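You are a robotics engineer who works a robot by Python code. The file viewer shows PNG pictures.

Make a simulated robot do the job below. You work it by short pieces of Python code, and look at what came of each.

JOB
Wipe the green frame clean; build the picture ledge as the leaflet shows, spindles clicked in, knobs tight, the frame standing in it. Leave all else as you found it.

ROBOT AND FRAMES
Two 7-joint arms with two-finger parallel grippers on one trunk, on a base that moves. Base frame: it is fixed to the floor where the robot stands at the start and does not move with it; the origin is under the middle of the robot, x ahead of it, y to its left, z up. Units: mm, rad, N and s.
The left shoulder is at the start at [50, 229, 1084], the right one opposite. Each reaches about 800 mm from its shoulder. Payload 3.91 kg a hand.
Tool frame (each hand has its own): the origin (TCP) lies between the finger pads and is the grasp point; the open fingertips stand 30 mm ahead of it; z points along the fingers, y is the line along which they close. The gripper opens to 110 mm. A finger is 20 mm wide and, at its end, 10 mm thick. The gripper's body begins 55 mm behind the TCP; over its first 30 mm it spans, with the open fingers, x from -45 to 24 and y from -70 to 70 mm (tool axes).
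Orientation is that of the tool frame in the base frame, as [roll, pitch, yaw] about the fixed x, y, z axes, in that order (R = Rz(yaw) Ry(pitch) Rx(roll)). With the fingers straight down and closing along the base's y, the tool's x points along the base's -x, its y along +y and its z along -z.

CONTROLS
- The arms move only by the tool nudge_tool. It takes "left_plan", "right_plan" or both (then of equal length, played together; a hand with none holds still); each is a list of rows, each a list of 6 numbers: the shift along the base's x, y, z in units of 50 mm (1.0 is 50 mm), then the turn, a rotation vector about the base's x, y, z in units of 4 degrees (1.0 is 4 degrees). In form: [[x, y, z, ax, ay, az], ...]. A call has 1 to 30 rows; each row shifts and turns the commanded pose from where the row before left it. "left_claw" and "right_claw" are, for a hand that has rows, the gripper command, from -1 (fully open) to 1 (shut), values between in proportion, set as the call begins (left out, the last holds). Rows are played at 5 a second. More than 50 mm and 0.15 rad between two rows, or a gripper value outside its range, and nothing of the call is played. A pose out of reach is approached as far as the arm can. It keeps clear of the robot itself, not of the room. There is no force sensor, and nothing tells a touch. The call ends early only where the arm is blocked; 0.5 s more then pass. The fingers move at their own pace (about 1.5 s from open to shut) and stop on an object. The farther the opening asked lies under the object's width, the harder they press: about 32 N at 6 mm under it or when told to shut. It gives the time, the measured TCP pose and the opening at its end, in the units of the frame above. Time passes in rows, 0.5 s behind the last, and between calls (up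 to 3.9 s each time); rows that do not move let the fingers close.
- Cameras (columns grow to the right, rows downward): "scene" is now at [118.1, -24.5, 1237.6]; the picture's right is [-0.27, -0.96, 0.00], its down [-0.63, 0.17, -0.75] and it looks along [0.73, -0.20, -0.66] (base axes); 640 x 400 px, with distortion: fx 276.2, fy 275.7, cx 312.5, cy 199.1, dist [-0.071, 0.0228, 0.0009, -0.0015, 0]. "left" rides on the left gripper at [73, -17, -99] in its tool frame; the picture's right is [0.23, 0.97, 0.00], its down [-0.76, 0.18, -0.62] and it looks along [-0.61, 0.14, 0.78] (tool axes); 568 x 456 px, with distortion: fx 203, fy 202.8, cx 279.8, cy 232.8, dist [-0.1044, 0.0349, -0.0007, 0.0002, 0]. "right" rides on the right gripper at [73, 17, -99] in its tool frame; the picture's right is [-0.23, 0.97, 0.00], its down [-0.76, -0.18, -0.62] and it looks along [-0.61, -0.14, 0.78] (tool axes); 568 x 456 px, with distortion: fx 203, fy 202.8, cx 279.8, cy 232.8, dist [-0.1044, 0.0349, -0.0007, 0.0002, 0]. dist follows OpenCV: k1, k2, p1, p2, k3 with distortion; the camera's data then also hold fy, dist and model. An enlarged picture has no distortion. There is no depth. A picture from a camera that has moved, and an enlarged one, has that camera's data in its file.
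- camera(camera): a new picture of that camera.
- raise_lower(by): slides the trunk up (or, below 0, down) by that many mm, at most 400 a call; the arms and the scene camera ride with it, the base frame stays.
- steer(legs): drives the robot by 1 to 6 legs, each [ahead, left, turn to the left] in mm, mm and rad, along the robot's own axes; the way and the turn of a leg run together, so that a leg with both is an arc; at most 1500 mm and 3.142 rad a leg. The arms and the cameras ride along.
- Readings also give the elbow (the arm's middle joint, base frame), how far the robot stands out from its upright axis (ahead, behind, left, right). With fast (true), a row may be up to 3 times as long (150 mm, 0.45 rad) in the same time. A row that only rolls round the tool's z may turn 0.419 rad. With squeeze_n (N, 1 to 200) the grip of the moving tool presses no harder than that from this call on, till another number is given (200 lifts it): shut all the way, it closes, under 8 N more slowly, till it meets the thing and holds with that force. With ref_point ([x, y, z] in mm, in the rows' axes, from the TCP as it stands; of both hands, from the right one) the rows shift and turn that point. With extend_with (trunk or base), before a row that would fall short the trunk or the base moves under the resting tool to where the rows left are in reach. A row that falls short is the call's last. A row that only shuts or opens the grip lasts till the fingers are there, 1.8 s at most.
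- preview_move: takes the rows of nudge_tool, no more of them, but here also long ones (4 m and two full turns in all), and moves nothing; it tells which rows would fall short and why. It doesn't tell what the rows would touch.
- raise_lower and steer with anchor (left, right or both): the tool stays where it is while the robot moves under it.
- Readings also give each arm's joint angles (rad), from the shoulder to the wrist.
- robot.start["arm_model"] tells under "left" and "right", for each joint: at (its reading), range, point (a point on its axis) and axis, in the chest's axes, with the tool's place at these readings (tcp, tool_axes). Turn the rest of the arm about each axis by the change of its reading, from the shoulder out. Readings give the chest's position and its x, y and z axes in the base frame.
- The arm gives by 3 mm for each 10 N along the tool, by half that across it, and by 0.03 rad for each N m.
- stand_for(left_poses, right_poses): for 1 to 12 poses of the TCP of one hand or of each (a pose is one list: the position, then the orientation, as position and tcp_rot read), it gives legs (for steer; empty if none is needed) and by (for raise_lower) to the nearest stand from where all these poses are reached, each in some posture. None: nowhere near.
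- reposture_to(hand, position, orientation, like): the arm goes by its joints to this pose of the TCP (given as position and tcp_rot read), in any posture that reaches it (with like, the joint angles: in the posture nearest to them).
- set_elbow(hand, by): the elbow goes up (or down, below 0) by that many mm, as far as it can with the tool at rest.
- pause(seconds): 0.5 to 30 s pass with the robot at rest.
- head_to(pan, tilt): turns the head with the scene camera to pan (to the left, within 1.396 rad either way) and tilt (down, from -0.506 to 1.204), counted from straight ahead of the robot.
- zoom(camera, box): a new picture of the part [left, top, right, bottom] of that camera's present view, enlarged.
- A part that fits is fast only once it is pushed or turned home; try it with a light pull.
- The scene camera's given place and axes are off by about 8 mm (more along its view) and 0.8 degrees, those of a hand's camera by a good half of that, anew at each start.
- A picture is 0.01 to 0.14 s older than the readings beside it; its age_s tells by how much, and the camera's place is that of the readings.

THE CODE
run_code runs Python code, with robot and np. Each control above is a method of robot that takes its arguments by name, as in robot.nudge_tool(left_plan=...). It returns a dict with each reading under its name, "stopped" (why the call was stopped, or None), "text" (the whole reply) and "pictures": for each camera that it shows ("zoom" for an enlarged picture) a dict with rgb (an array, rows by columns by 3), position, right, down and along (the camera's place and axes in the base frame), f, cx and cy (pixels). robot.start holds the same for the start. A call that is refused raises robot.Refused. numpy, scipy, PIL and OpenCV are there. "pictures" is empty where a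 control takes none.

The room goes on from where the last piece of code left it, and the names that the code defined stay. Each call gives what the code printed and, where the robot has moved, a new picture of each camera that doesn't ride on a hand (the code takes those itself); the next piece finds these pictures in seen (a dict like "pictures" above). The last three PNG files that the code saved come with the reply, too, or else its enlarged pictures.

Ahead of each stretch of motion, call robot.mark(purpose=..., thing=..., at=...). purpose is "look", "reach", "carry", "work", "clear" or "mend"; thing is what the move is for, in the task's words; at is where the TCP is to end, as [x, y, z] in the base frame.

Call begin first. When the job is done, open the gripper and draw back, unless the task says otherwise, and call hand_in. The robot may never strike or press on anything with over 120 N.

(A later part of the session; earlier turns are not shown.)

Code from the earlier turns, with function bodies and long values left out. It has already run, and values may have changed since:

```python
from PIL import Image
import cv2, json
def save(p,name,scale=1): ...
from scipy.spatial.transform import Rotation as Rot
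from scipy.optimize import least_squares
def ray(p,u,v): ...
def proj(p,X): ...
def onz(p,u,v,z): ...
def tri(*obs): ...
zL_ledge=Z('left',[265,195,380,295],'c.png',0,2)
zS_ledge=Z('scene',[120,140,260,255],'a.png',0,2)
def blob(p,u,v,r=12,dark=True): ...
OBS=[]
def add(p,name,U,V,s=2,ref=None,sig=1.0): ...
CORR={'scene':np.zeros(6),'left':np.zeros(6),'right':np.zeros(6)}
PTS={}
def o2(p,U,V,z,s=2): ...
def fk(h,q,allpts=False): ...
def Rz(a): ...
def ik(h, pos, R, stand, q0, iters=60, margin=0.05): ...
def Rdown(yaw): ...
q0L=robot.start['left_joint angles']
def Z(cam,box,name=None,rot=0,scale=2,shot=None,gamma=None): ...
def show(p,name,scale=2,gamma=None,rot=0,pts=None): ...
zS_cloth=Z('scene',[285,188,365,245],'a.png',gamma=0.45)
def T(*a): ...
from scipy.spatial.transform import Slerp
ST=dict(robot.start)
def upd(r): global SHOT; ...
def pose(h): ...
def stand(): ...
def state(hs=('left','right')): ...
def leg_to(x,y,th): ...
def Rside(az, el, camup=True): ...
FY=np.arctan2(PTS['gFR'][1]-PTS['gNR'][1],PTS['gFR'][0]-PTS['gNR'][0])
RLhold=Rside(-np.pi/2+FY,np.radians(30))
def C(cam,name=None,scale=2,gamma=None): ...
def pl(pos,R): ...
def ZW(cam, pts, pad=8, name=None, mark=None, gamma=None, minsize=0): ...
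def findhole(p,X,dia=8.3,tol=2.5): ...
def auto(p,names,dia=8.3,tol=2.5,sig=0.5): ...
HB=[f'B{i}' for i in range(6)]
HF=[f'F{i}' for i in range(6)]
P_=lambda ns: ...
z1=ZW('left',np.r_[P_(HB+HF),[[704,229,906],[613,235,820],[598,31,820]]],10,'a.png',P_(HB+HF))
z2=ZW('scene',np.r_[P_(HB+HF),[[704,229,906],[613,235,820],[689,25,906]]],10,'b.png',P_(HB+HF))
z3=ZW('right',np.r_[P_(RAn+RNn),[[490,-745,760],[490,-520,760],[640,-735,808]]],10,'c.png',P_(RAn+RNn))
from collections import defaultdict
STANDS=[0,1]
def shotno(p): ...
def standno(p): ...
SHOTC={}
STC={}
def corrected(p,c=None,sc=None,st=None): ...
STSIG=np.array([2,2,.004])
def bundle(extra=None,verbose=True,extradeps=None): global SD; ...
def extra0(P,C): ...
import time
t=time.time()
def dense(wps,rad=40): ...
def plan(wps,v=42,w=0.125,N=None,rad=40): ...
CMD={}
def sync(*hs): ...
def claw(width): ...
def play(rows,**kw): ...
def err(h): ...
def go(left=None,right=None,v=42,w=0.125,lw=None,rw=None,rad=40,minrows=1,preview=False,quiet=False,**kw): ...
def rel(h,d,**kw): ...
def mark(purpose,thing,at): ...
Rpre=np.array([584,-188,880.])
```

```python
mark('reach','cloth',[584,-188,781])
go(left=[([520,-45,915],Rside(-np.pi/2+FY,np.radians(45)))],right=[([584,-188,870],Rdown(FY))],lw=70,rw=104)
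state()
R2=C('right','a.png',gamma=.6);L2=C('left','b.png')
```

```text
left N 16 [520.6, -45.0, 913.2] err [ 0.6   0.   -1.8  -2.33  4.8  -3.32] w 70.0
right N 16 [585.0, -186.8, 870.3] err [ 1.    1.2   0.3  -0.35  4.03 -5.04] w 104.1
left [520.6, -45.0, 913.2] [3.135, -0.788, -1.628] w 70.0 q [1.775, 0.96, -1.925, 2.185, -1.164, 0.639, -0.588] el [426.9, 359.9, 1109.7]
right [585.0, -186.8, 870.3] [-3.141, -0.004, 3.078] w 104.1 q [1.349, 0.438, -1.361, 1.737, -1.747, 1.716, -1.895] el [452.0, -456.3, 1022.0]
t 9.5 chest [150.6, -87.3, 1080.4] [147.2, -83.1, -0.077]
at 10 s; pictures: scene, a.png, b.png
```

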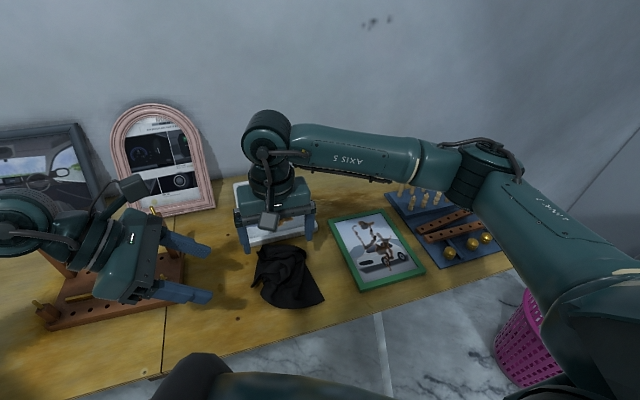

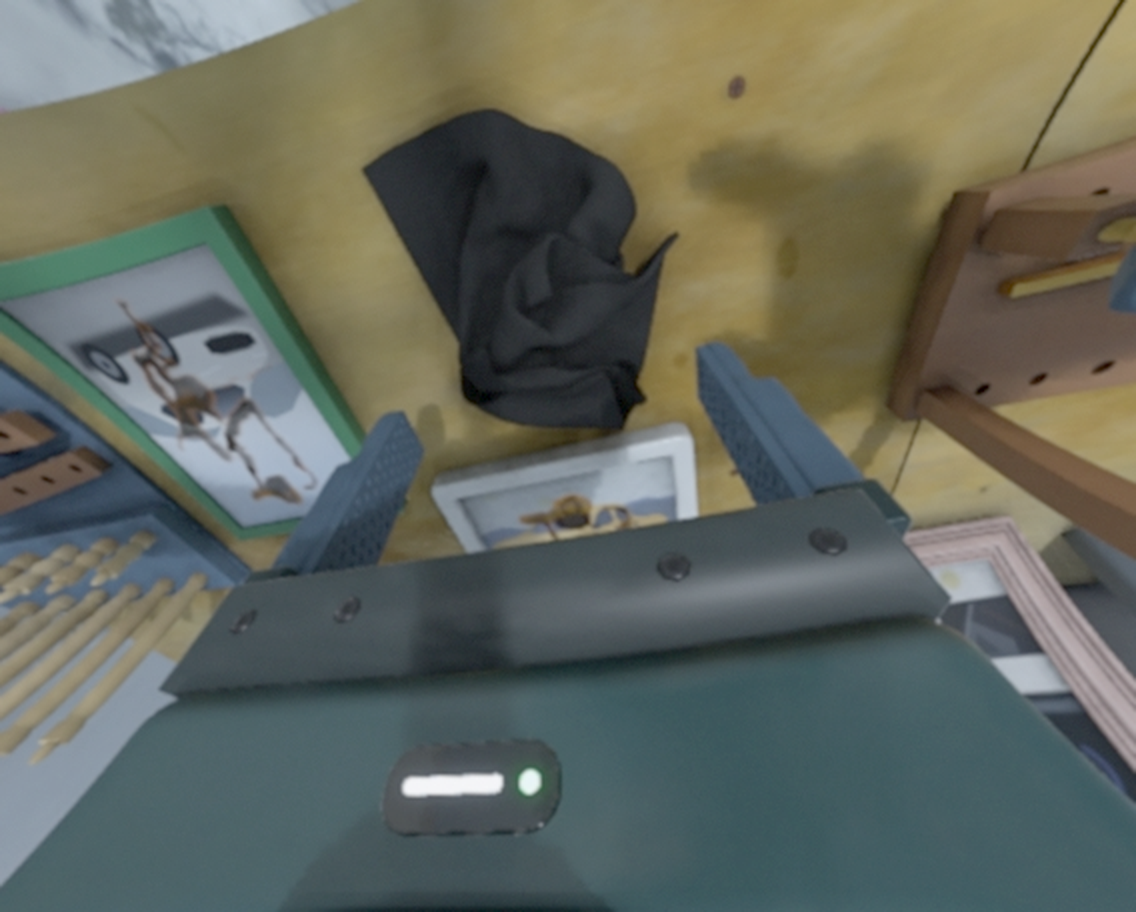

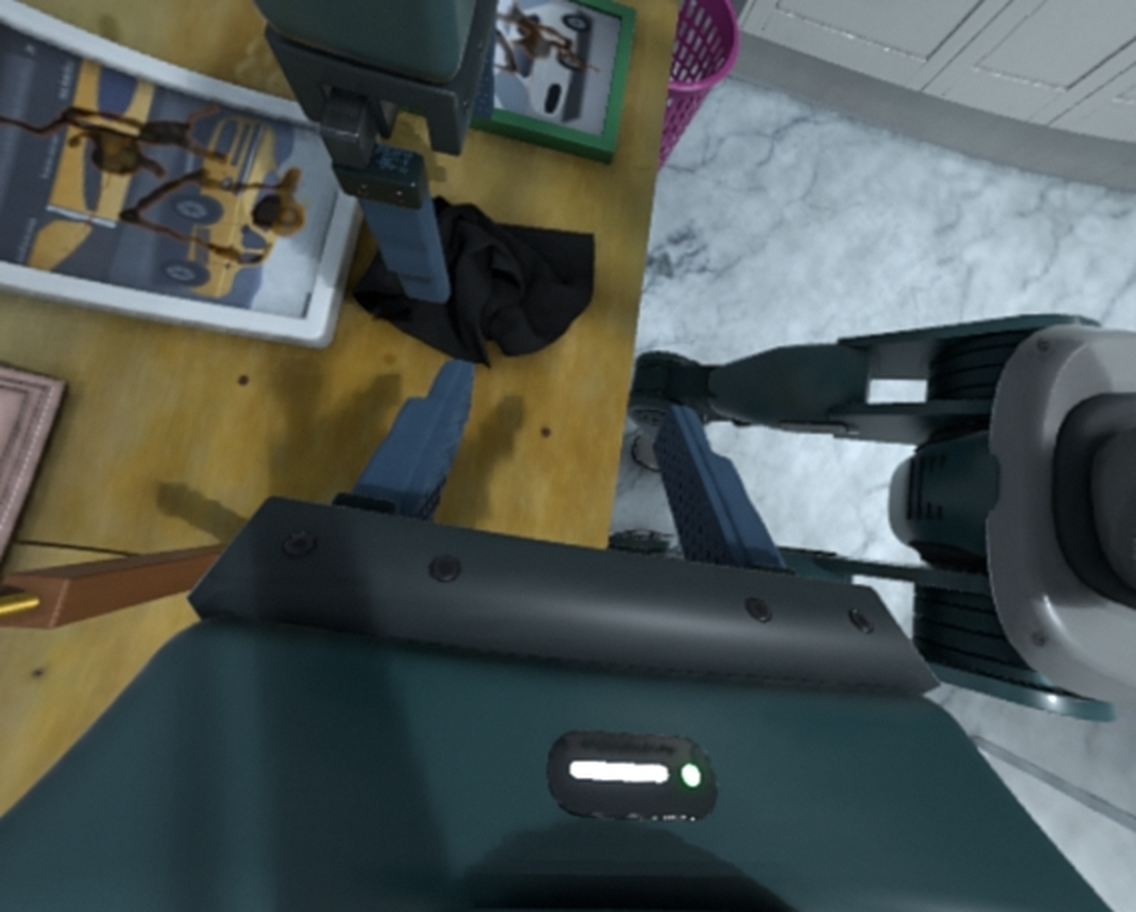

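```python
def spot(cam,n,dia,tol=5,sig=0.7,size=40):
    X=PTS[n]
    z=ZW(cam,[X],0,minsize=size);q=corrected(z);uv=proj(q,X)[0];s=z['f']/((X-q['position'])@q['along'])
    g=cv2.GaussianBlur(cv2.cvtColor(z['rgb'],cv2.COLOR_RGB2GRAY).astype(float),(0,0),dia*s*.25)
    yy,xx=np.mgrid[:g.shape[0],:g.shape[1]];g[np.hypot(xx-uv[0],yy-uv[1])>tol*s]=999
    v,u=np.unravel_index(g.argmin(),g.shape)
    gg=cv2.GaussianBlur(cv2.cvtColor(z['rgb'],cv2.COLOR_RGB2GRAY),(0,0),2)
    u,v=blob({'rgb':np.dstack([gg]*3)},u,v,int(dia*s*1.1))
    print(cam,n,'off mm',(np.array([u,v])-uv)/s,'s',round(s,1))
    OBS.append((z,n,u,v,max(sig,0.15*s)));a=z['rgb'].copy();cv2.drawMarker(a,(int(u),int(v)),(255,0,0),cv2.MARKER_CROSS,15,1)
    return cv2.resize(a,(284,228))
ims=[spot('right','screw1',8),spot('left','screw1',8),spot('left','screw2',5),spot('right','B4',8),spot('right','B3',8),spot('right','B5',8),spot('right','RA0',7),spot('right','RA1',7)]
Image.fromarray(np.vstack([np.hstack(ims[:4]),np.hstack(ims[4:])])).save('a.png')
gn=['gNL','gNR','giNL','giNR','giFR','gFR','wheel']
z6=ZW('right',P_(gn),5,'b.png',P_(gn));z7=ZW('left',P_(['gNL','giNL','wheel','gNR']),8,'c.png',P_(gn))
```

```text
right screw1 off mm [-1.15 -3.29] s 12.6
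left screw1 off mm [ 2.91 -1.98] s 7.6
left screw2 off mm [ 3.24 -3.2 ] s 9.1
right B4 off mm [ 1.27 -1.29] s 9.5
right B3 off mm [ 1.75 -1.32] s 9.7
right B5 off mm [ 0.76 -1.14] s 9.4
right RA0 off mm [-6.68 -0.54] s 7.9
right RA1 off mm [-6.82 -0.4 ] s 7.8
at 10 s; pictures: a.png, b.png, c.png
```

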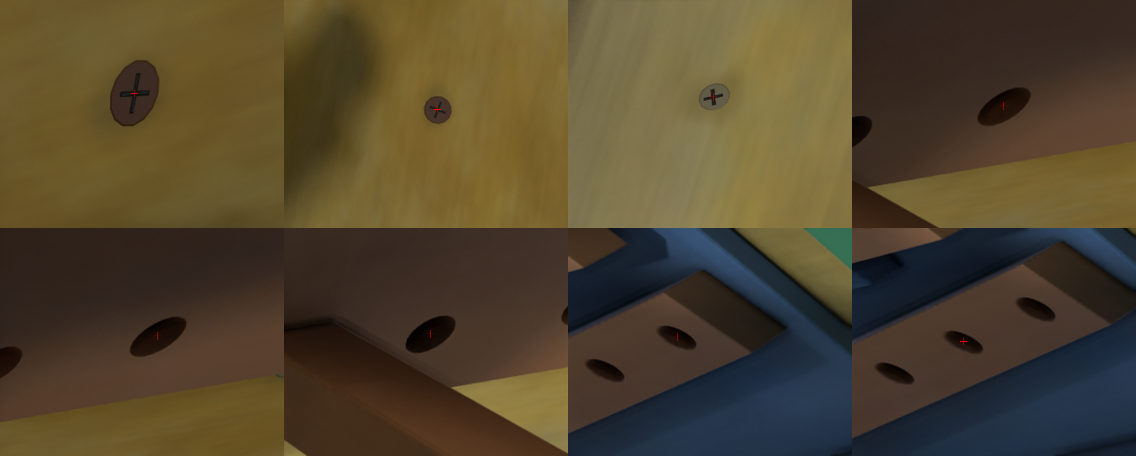

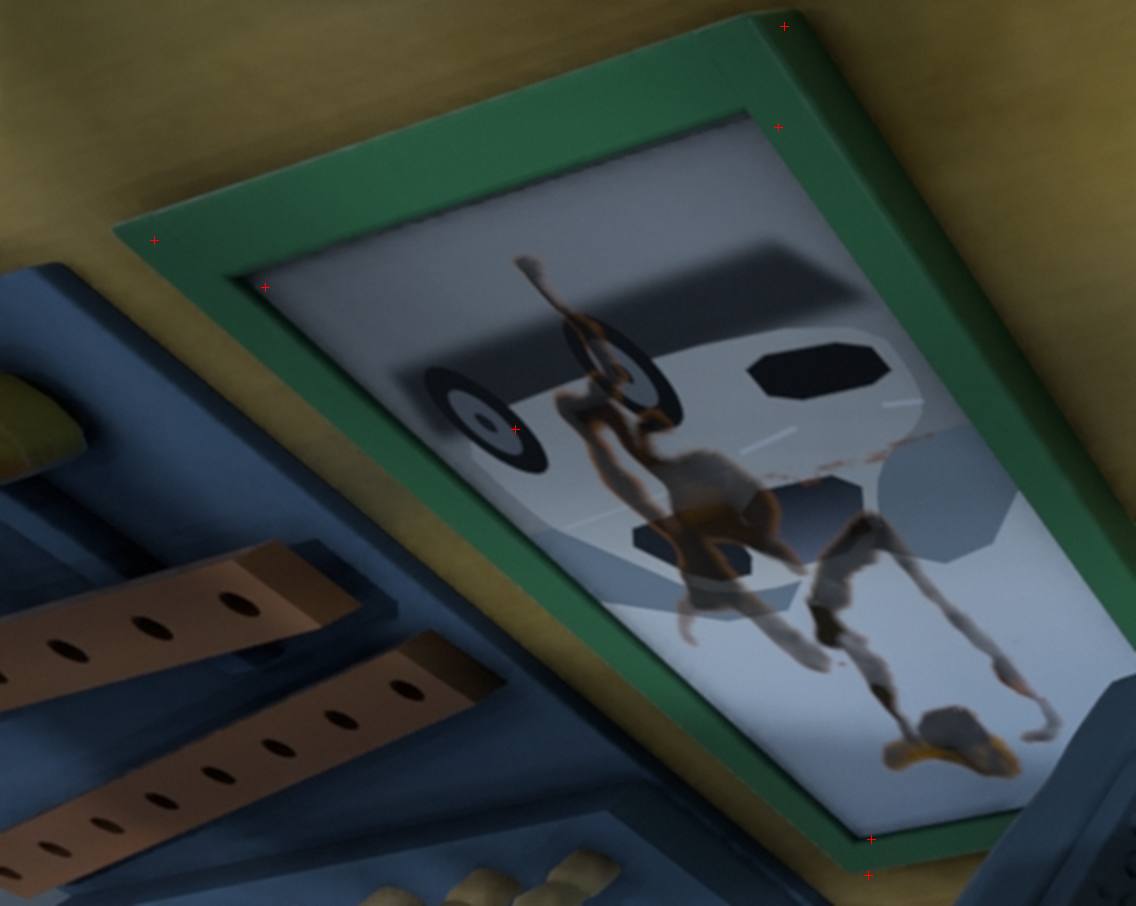

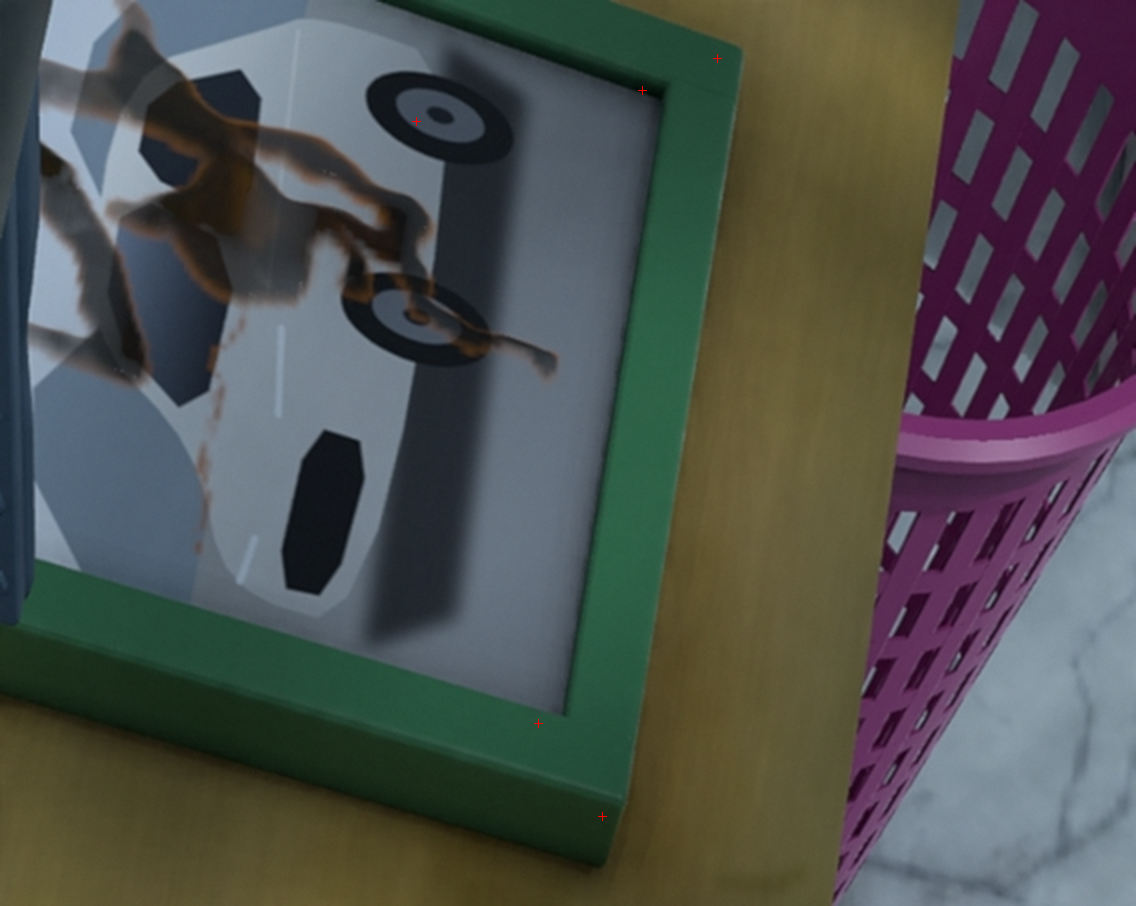

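```python
for n,(U,V) in {'gNL':(749,16),'gNR':(113,230),'giNL':(748,109),'giNR':(226,277),'giFR':(857,838),'gFR':(853,875)}.items(): add(z6,n,U,V,sig=1.5)
add(z6,'wheel',486,422)
for i,(U,V) in enumerate([(407,691),(341,720),(279,748),(218,775),(162,801),(107,826),(55,850)]): add(z6,f'RA{i}',U,V,ref=12)
for i,(U,V) in enumerate([(239,605),(152,628),(68,651)]): add(z6,f'RN{i}',U,V,ref=14)
for n,(U,V) in {'gNL':(626,801),'gNR':(742,49),'giNL':(565,716),'giNR':(666,82)}.items(): add(z7,n,U,V,sig=1.5)
add(z7,'wheel',440,116)
s=bundle(extra0)
for n in ['B0','B5','F0','F5','pinBR','pinFR','pinBL','pinFL','RA0','RN0','T0','S0','S5','gNL','gNR','gFR','wheel','screw1']: print(n,PTS[n],SD[n])
```

```text
scene [ 10.31   1.59 -13.3 ] [-0.03  0.44 -0.84] sd [1.1  1.41 2.62]
left [-1.65  0.64 -0.41] [ 0.16 -0.51 -0.09] sd [1.29 1.09 2.45]
right [3.88 0.89 2.7 ] [-0.19  0.31 -0.23] sd [0.94 0.8  2.69]
rms 0.37735520198547895 stands {0: [-0.1, -1.2, -0.6], 1: [0.0, 0.0, 0.0]}
B0 [691.88 190.07 768.42] [1.25 1.33 2.59]
B5 [682.83  48.06 768.39] [1.17 1.22 2.59]
F0 [602.56 196.02 768.38] [1.22 1.32 2.6 ]
F5 [593.42  53.96 768.32] [1.13 1.2  2.59]
pinBR [679.91  19.48 910.61] [1.89 1.45 2.66]
pinFR [591.12  25.44 826.74] [1.29 1.3  2.69]
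pinBL [693.27 218.27 910.1 ] [1.68 1.75 2.73]
pinFL [604.11 224.15 826.6 ] [1.45 1.65 2.78]
RA0 [ 577.66 -530.34  764.81] [1.13 1.29 2.52]
RN0 [ 544.03 -526.46  772.9 ] [1.12 1.3  2.52]
T0 [ 695.16 -539.34  898.89] [3.63 3.83 3.29]
S0 [ 642.09 -538.11  814.67] [1.64 1.66 2.73]
S5 [ 631.75 -726.42  815.09] [2.9  3.23 3.47]
gNL [ 483.53 -317.5   761.83] [1.05 1.25 2.53]
gNR [ 476.2  -467.88  761.91] [1.1  1.35 2.53]
gFR [ 675.14 -479.01  761.8 ] [1.36 1.48 2.55]
wheel [ 527.02 -440.34  759.7 ] [1.08 1.34 2.54]
screw1 [511.35 -83.56 748.5 ] [1.02 1.14 2.57]
at 10 s; pictures: none, as the robot has not moved
```

```python
def tool(h,v): p,R=pose(h);return p+np.atleast_2d(v)@R.T
def tipc(h,sg): w=ST[h+'_width']/2;return tool(h,[[10,sg*w,30],[-10,sg*w,30],[10,sg*(w+10),30],[-10,sg*(w+10),30],[10,sg*w,0],[-10,sg*w,0]])
za=ZW('right',tipc('right',1),6,'a.png',tipc('right',1),gamma=.6);zb=ZW('right',tipc('right',-1),6,'b.png',tipc('right',-1),gamma=.6)
zc=ZW('left',np.r_[tipc('right',1)],10,'c.png',np.r_[tipc('right',1),tipc('left',-1)],gamma=.6)
```

```text
at 10 s; pictures: a.png, b.png, c.png
```

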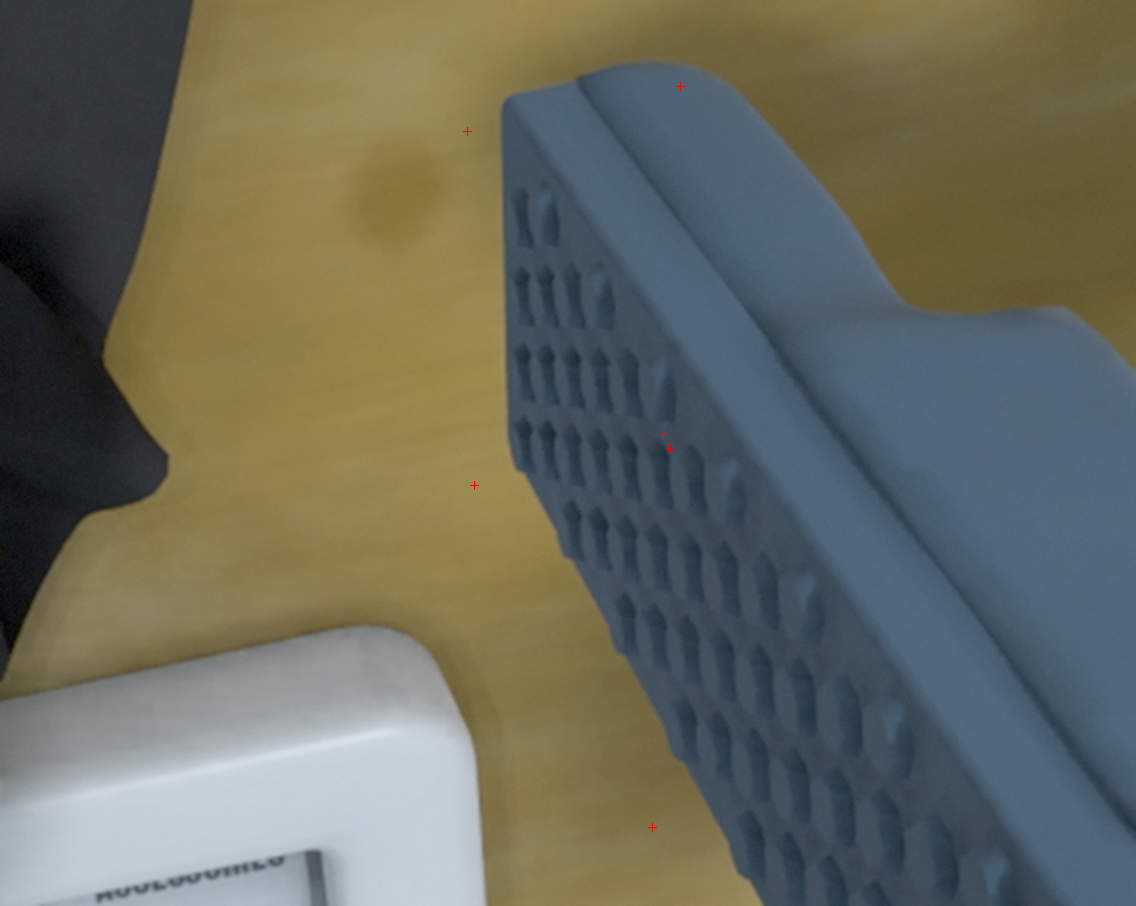

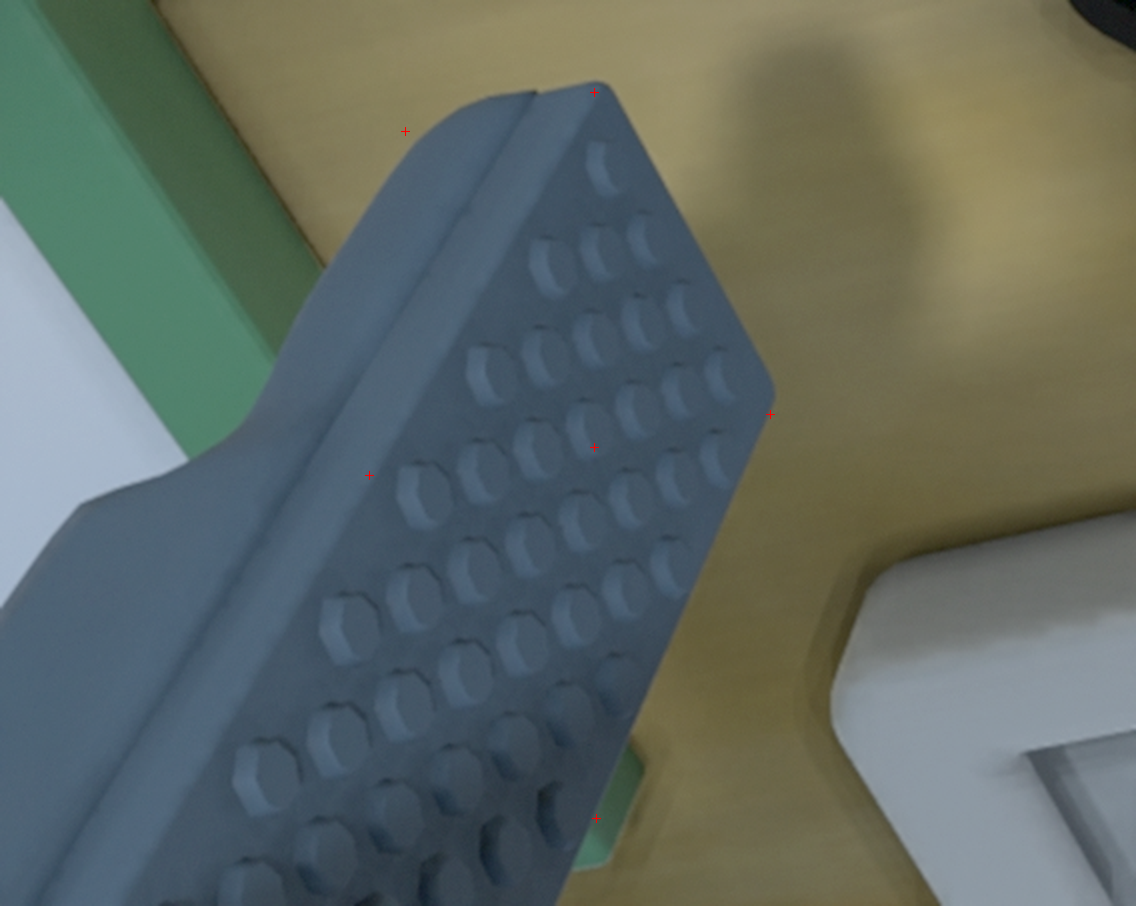

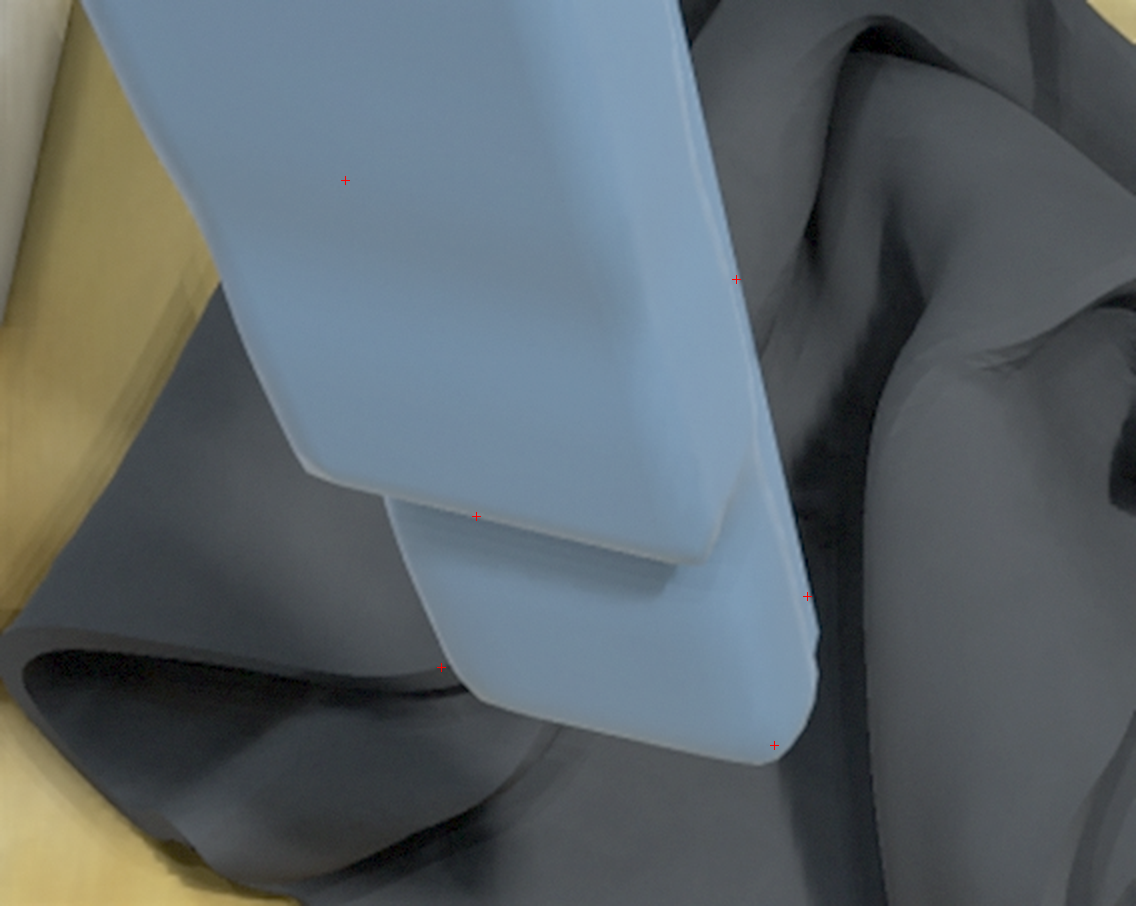

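```python
TOOLOBS=[]
def addtool(z,X,U,V,sig=3): TOOLOBS.append((z,np.array(X).ravel(),np.array([(U+.5)/2-.5,(V+.5)/2-.5]),sig))
w=ST['right_width']/2+.4
addtool(za,tool('right',[10,w,30]),501,97);addtool(za,tool('right',[-10,w,30]),509,455)
addtool(zb,tool('right',[10,-w,30]),605,78);addtool(zb,tool('right',[-10,-w,30]),779,396)
_cache={}
def toolres(C_):
    key=b''.join(C_[c].tobytes() for c in C_)+bytes([len(TOOLOBS)])
    if key not in _cache:
        if len(_cache)>100:_cache.clear()
        _cache[key]=np.concatenate([(proj(corrected(z,C_[z['cam']],np.zeros(6),np.zeros(3)),X)[0]-uv)/sg for z,X,uv,sg in TOOLOBS])
    return _cache[key]
def extra1(P,C_): return np.r_[extra0(P,C_),toolres(C_)]
s=bundle(extra1);print(toolres(CORR))
for n in ['B0','B5','F0','pinBR','pinFR','T0','S0','gNL','gNR','gFR','wheel','screw1']: print(n,PTS[n],SD[n])
```

```text
scene [ 11.37   1.24 -12.58] [-0.03  0.42 -0.81] sd [0.77 0.99 0.73]
left [-2.83  0.22 -0.04] [ 0.1  -0.5  -0.08] sd [0.49 0.61 0.6 ]
right [2.71 2.03 3.75] [-0.13  0.32 -0.21] sd [0.23 0.28 0.42]
rms 0.41269611566798003 stands {0: [-0.4, -1.2, -0.5], 1: [0.0, 0.0, 0.0]}
[ 0.23  1.23 -0.37  1.45 -0.64 -0.93 -0.27  0.29]
B0 [693.1  189.61 767.72] [0.8  0.84 0.79]
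B5 [684.04  47.35 767.66] [0.67 0.65 0.79]
F0 [603.62 195.54 767.68] [0.76 0.85 0.8 ]
pinBR [681.21  18.67 909.97] [1.62 1.01 1.06]
pinFR [592.02  24.6  826.15] [0.87 0.77 1.08]
T0 [ 695.61 -540.35  898.52] [3.48 3.64 2.21]
S0 [ 642.97 -539.52  813.9 ] [1.31 1.15 1.22]
gNL [ 484.3  -318.69  761.02] [0.43 0.49 0.63]
gNR [ 476.95 -469.17  761.12] [0.51 0.6  0.63]
gFR [ 676.11 -480.35  761.  ] [0.94 0.88 0.72]
wheel [ 527.83 -441.63  758.89] [0.48 0.62 0.69]
screw1 [512.24 -84.34 747.45] [0.4  0.36 0.68]
at 10 s; pictures: none, as the robot has not moved
```

```python
TZ=747.7
go(right=[([584,-187,TZ+6+30],None)],v=30)
def grip(h,width,**kw):
    r=play({h:np.zeros((1,6))},**{h+'_claw':claw(width)},**kw);print(h,'w',ST[h+'_width'],'err',err(h));return r
grip('right',0)
C('right','a.png',gamma=.5)
ZW('scene',[[584,-187,770]],45,'b.png',gamma=.5);ZW('left',[[584,-187,770]],55,'c.png',gamma=.5);
```

```text
right N 5 [583.7, -186.3, 783.6] err [-0.3   0.7  -0.1   2.71  1.84 -3.04] w 104.1
right w 8.6 err [ 0.1   0.7   1.   -1.71 -1.9  -5.04]
at 14 s; pictures: scene, a.png, b.png, c.png
```

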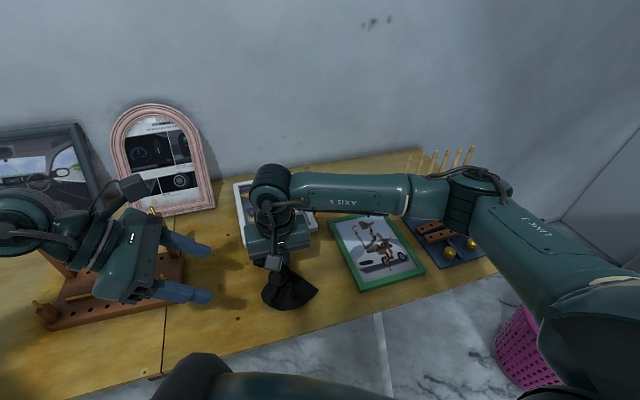

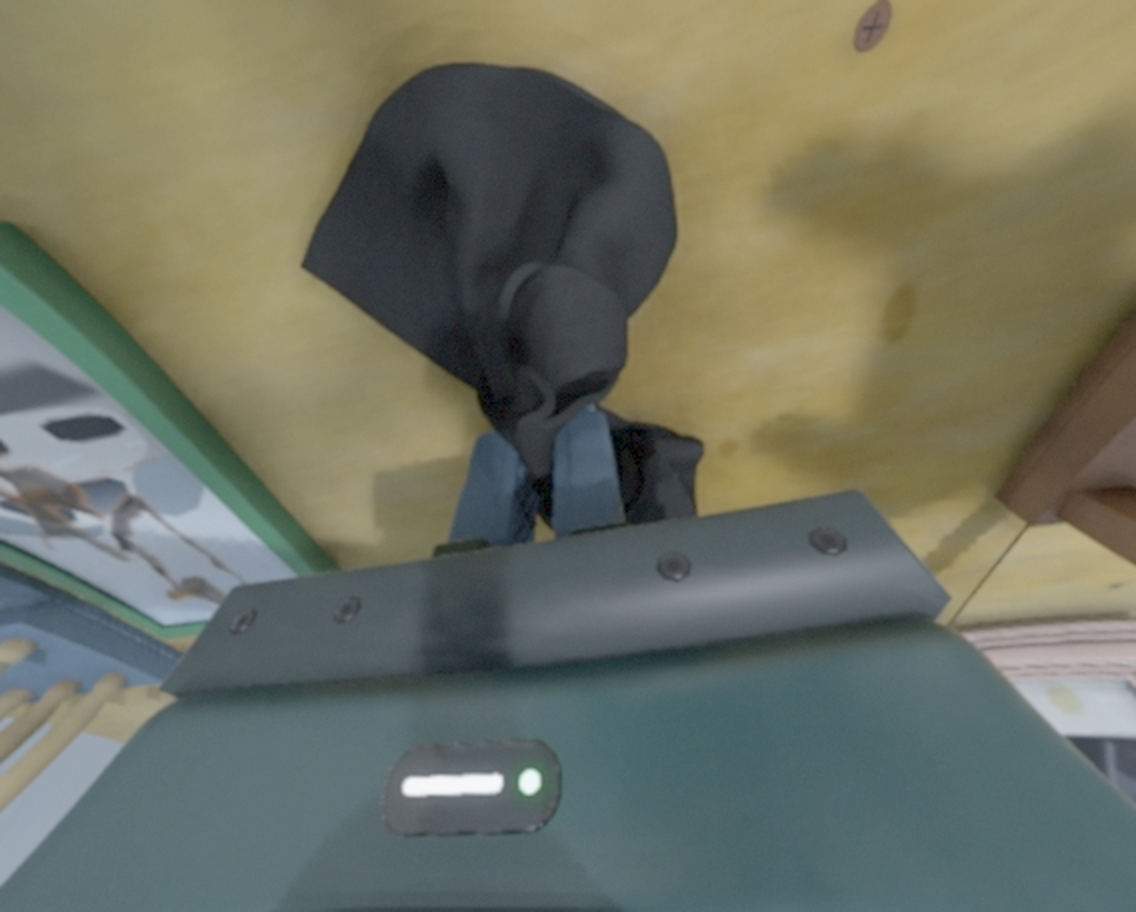

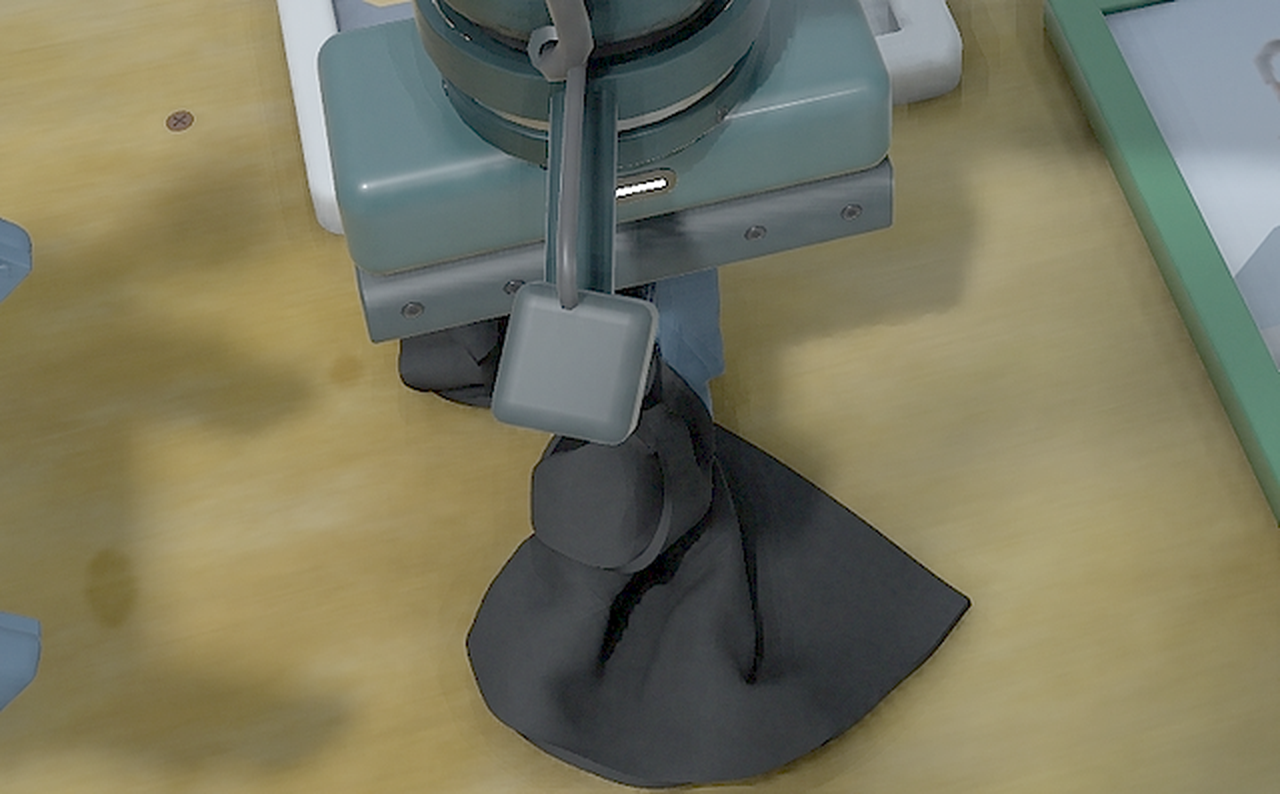

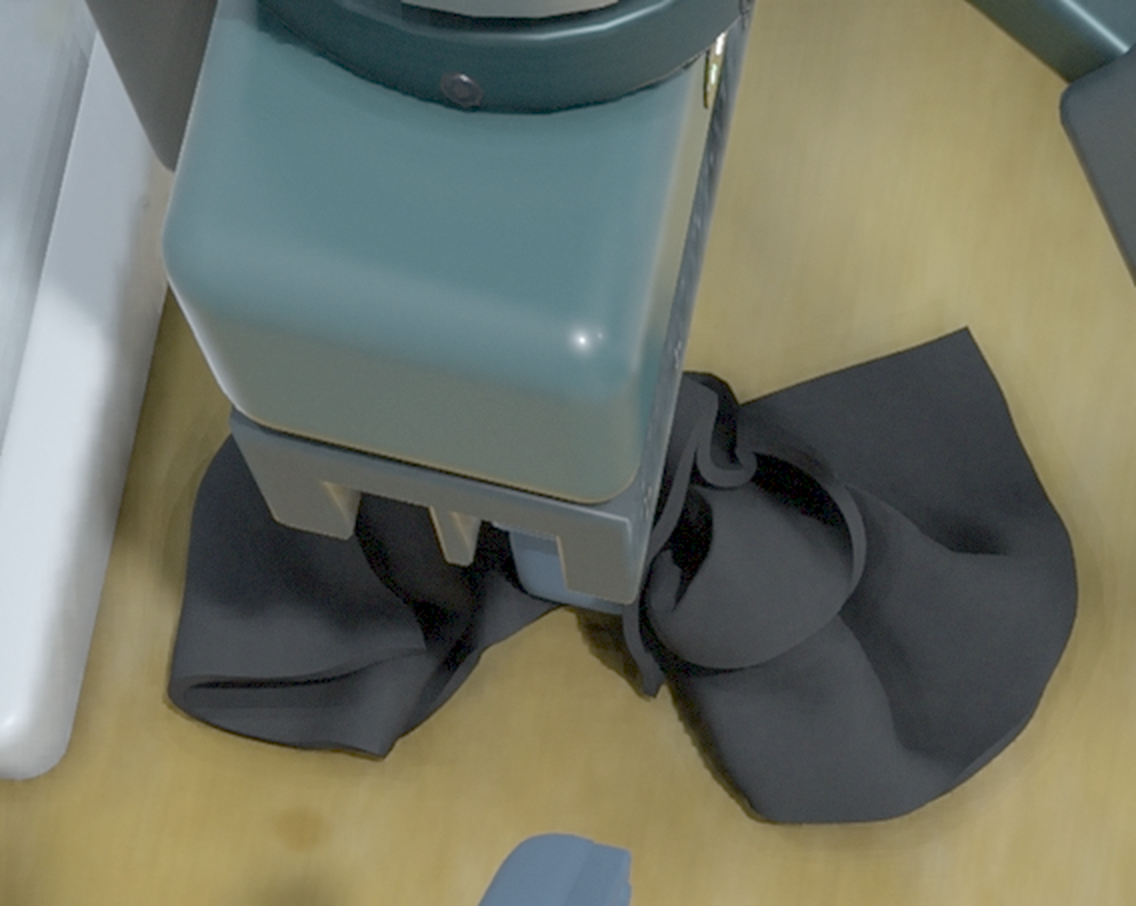

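```python
FY=(np.arctan2(*(PTS['gFR']-PTS['gNR'])[[1,0]])+np.arctan2(*(PTS['gNL']-PTS['gNR'])[[1,0]])-np.pi/2)/2
FC=(PTS['gNL']+PTS['gFR'])/2;print(np.degrees(FY),FC)
def fr(x,y,z): return np.r_[(FC+Rz(FY)@np.array([x,y,0.]))[:2],z]
RLhold=Rside(-np.pi/2+FY,np.radians(30))
Lh=fr(0,70,761)-RLhold@np.array([-10,0,30.]);print(Lh)
mark('carry','cloth',fr(0,-10,850))
go(right=[([584,-190,870],None),(fr(0,-10,875),Rdown(FY),30),(fr(0,-10,850),Rdown(FY))],left=[([530,-90,900],Rside(-np.pi/2+FY,np.radians(42))),(Lh+[0,25,30],RLhold,20),(Lh+[0,0,5],RLhold)],v=35)
state()
C('left','a.png',gamma=.6);ZW('scene',[fr(0,0,800)],65,'b.png',gamma=.6);C('right','c.png',gamma=.6);
```

```text
-3.0042647044326483 [ 580.21 -399.52  761.01]
[ 584.97 -308.66  784.66]
left N 11 [585.5, -308.5, 789.1] err [ 0.53  0.16 -0.56 -1.71  1.88 -1.88] w 70.0
right N 11 [579.5, -408.5, 850.3] err [-0.18  1.01  0.3  -1.91 -5.91 -0.16] w 8.5
left [585.5, -308.5, 789.1] [3.138, -1.049, -1.622] w 70.0 q [1.175, 0.117, -1.682, 1.293, -1.166, 0.391, -0.864] el [502.2, 128.9, 962.4]
right [579.5, -408.5, 850.3] [-3.14, 0.006, 3.089] w 8.5 q [1.267, 1.014, -1.323, 1.806, -1.733, 1.592, -2.398] el [336.8, -585.7, 1036.8]
t 16.2 chest [150.1, -87.2, 1086.5] [147.2, -83.1, -0.077]
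at 17 s; pictures: scene, a.png, b.png, c.png
```

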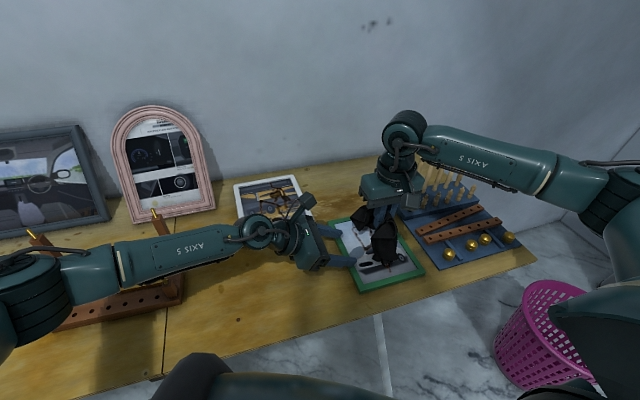

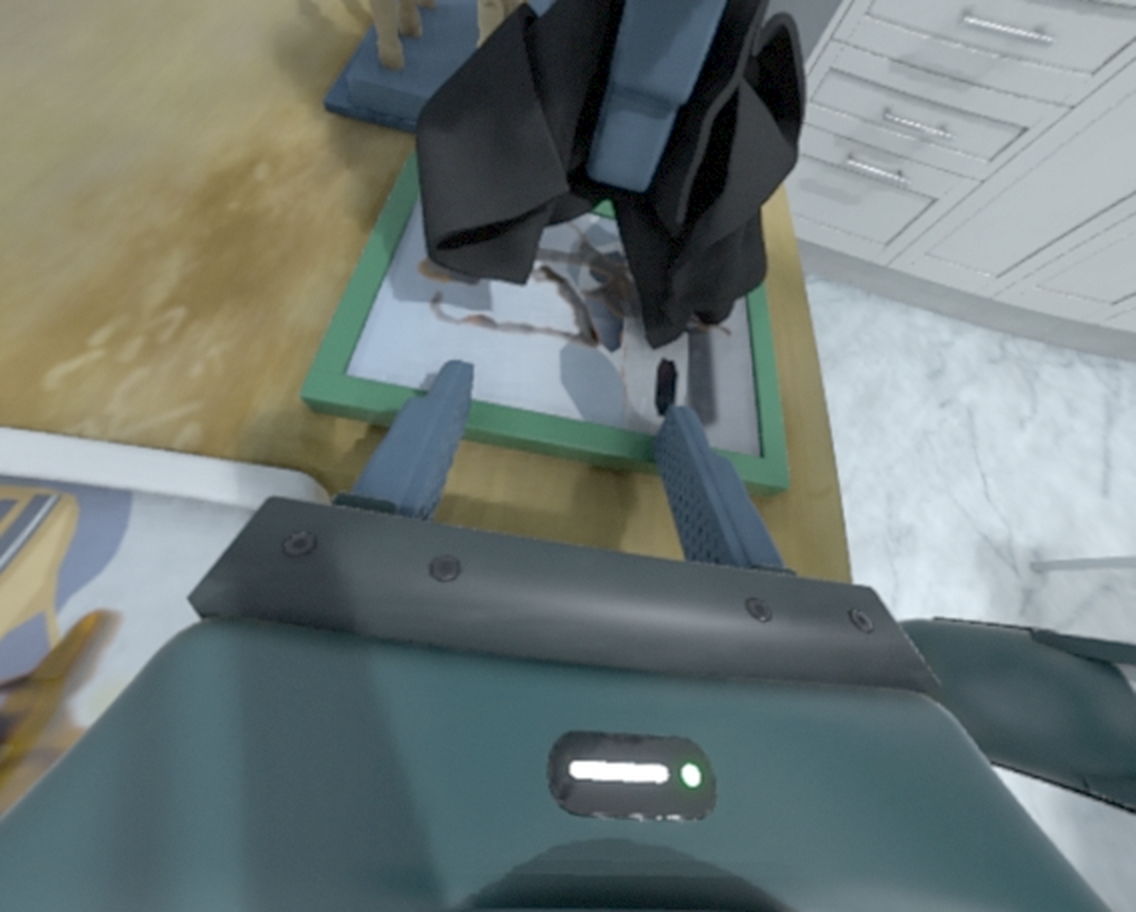

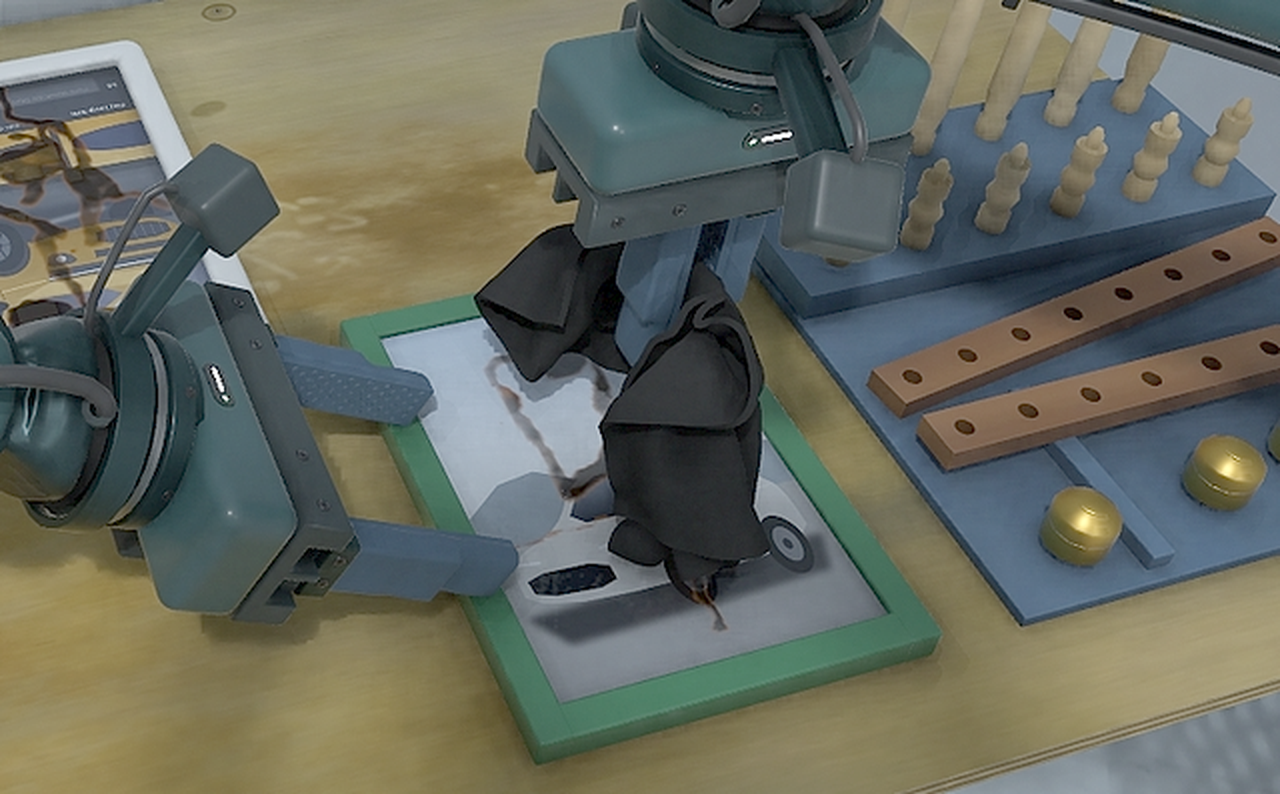

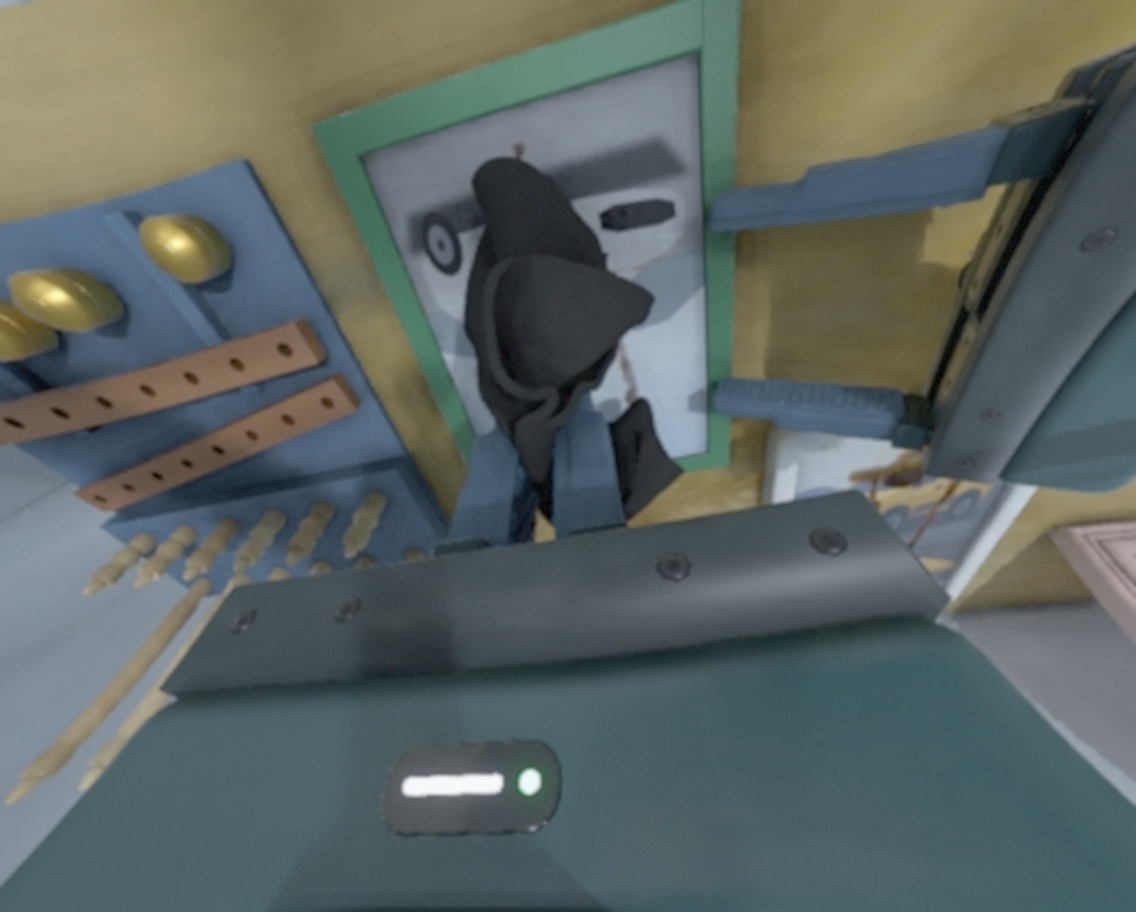

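```python
mark('work','green frame (wipe it clean)',fr(-30,0,796))
go(left=[(Lh+[0,-1,-3],None)],right=[(fr(10,-5,815),None,10),(fr(-30,0,796),None)],v=14)
ZW('left',[fr(-20,0,775)],85,'a.png',gamma=.6);ZW('scene',[fr(0,0,780)],55,'b.png',gamma=.6);
```

```text
left N 8 [585.5, -309.5, 786.3] err [  0.53   0.16   4.64 -14.82  -0.     0.62] w 70.0
right N 8 [551.1, -396.9, 796.7] err [ 0.85  1.05  0.7  -0.64 -0.97 -0.16] w 8.5
at 19 s; pictures: scene, a.png, b.png
```

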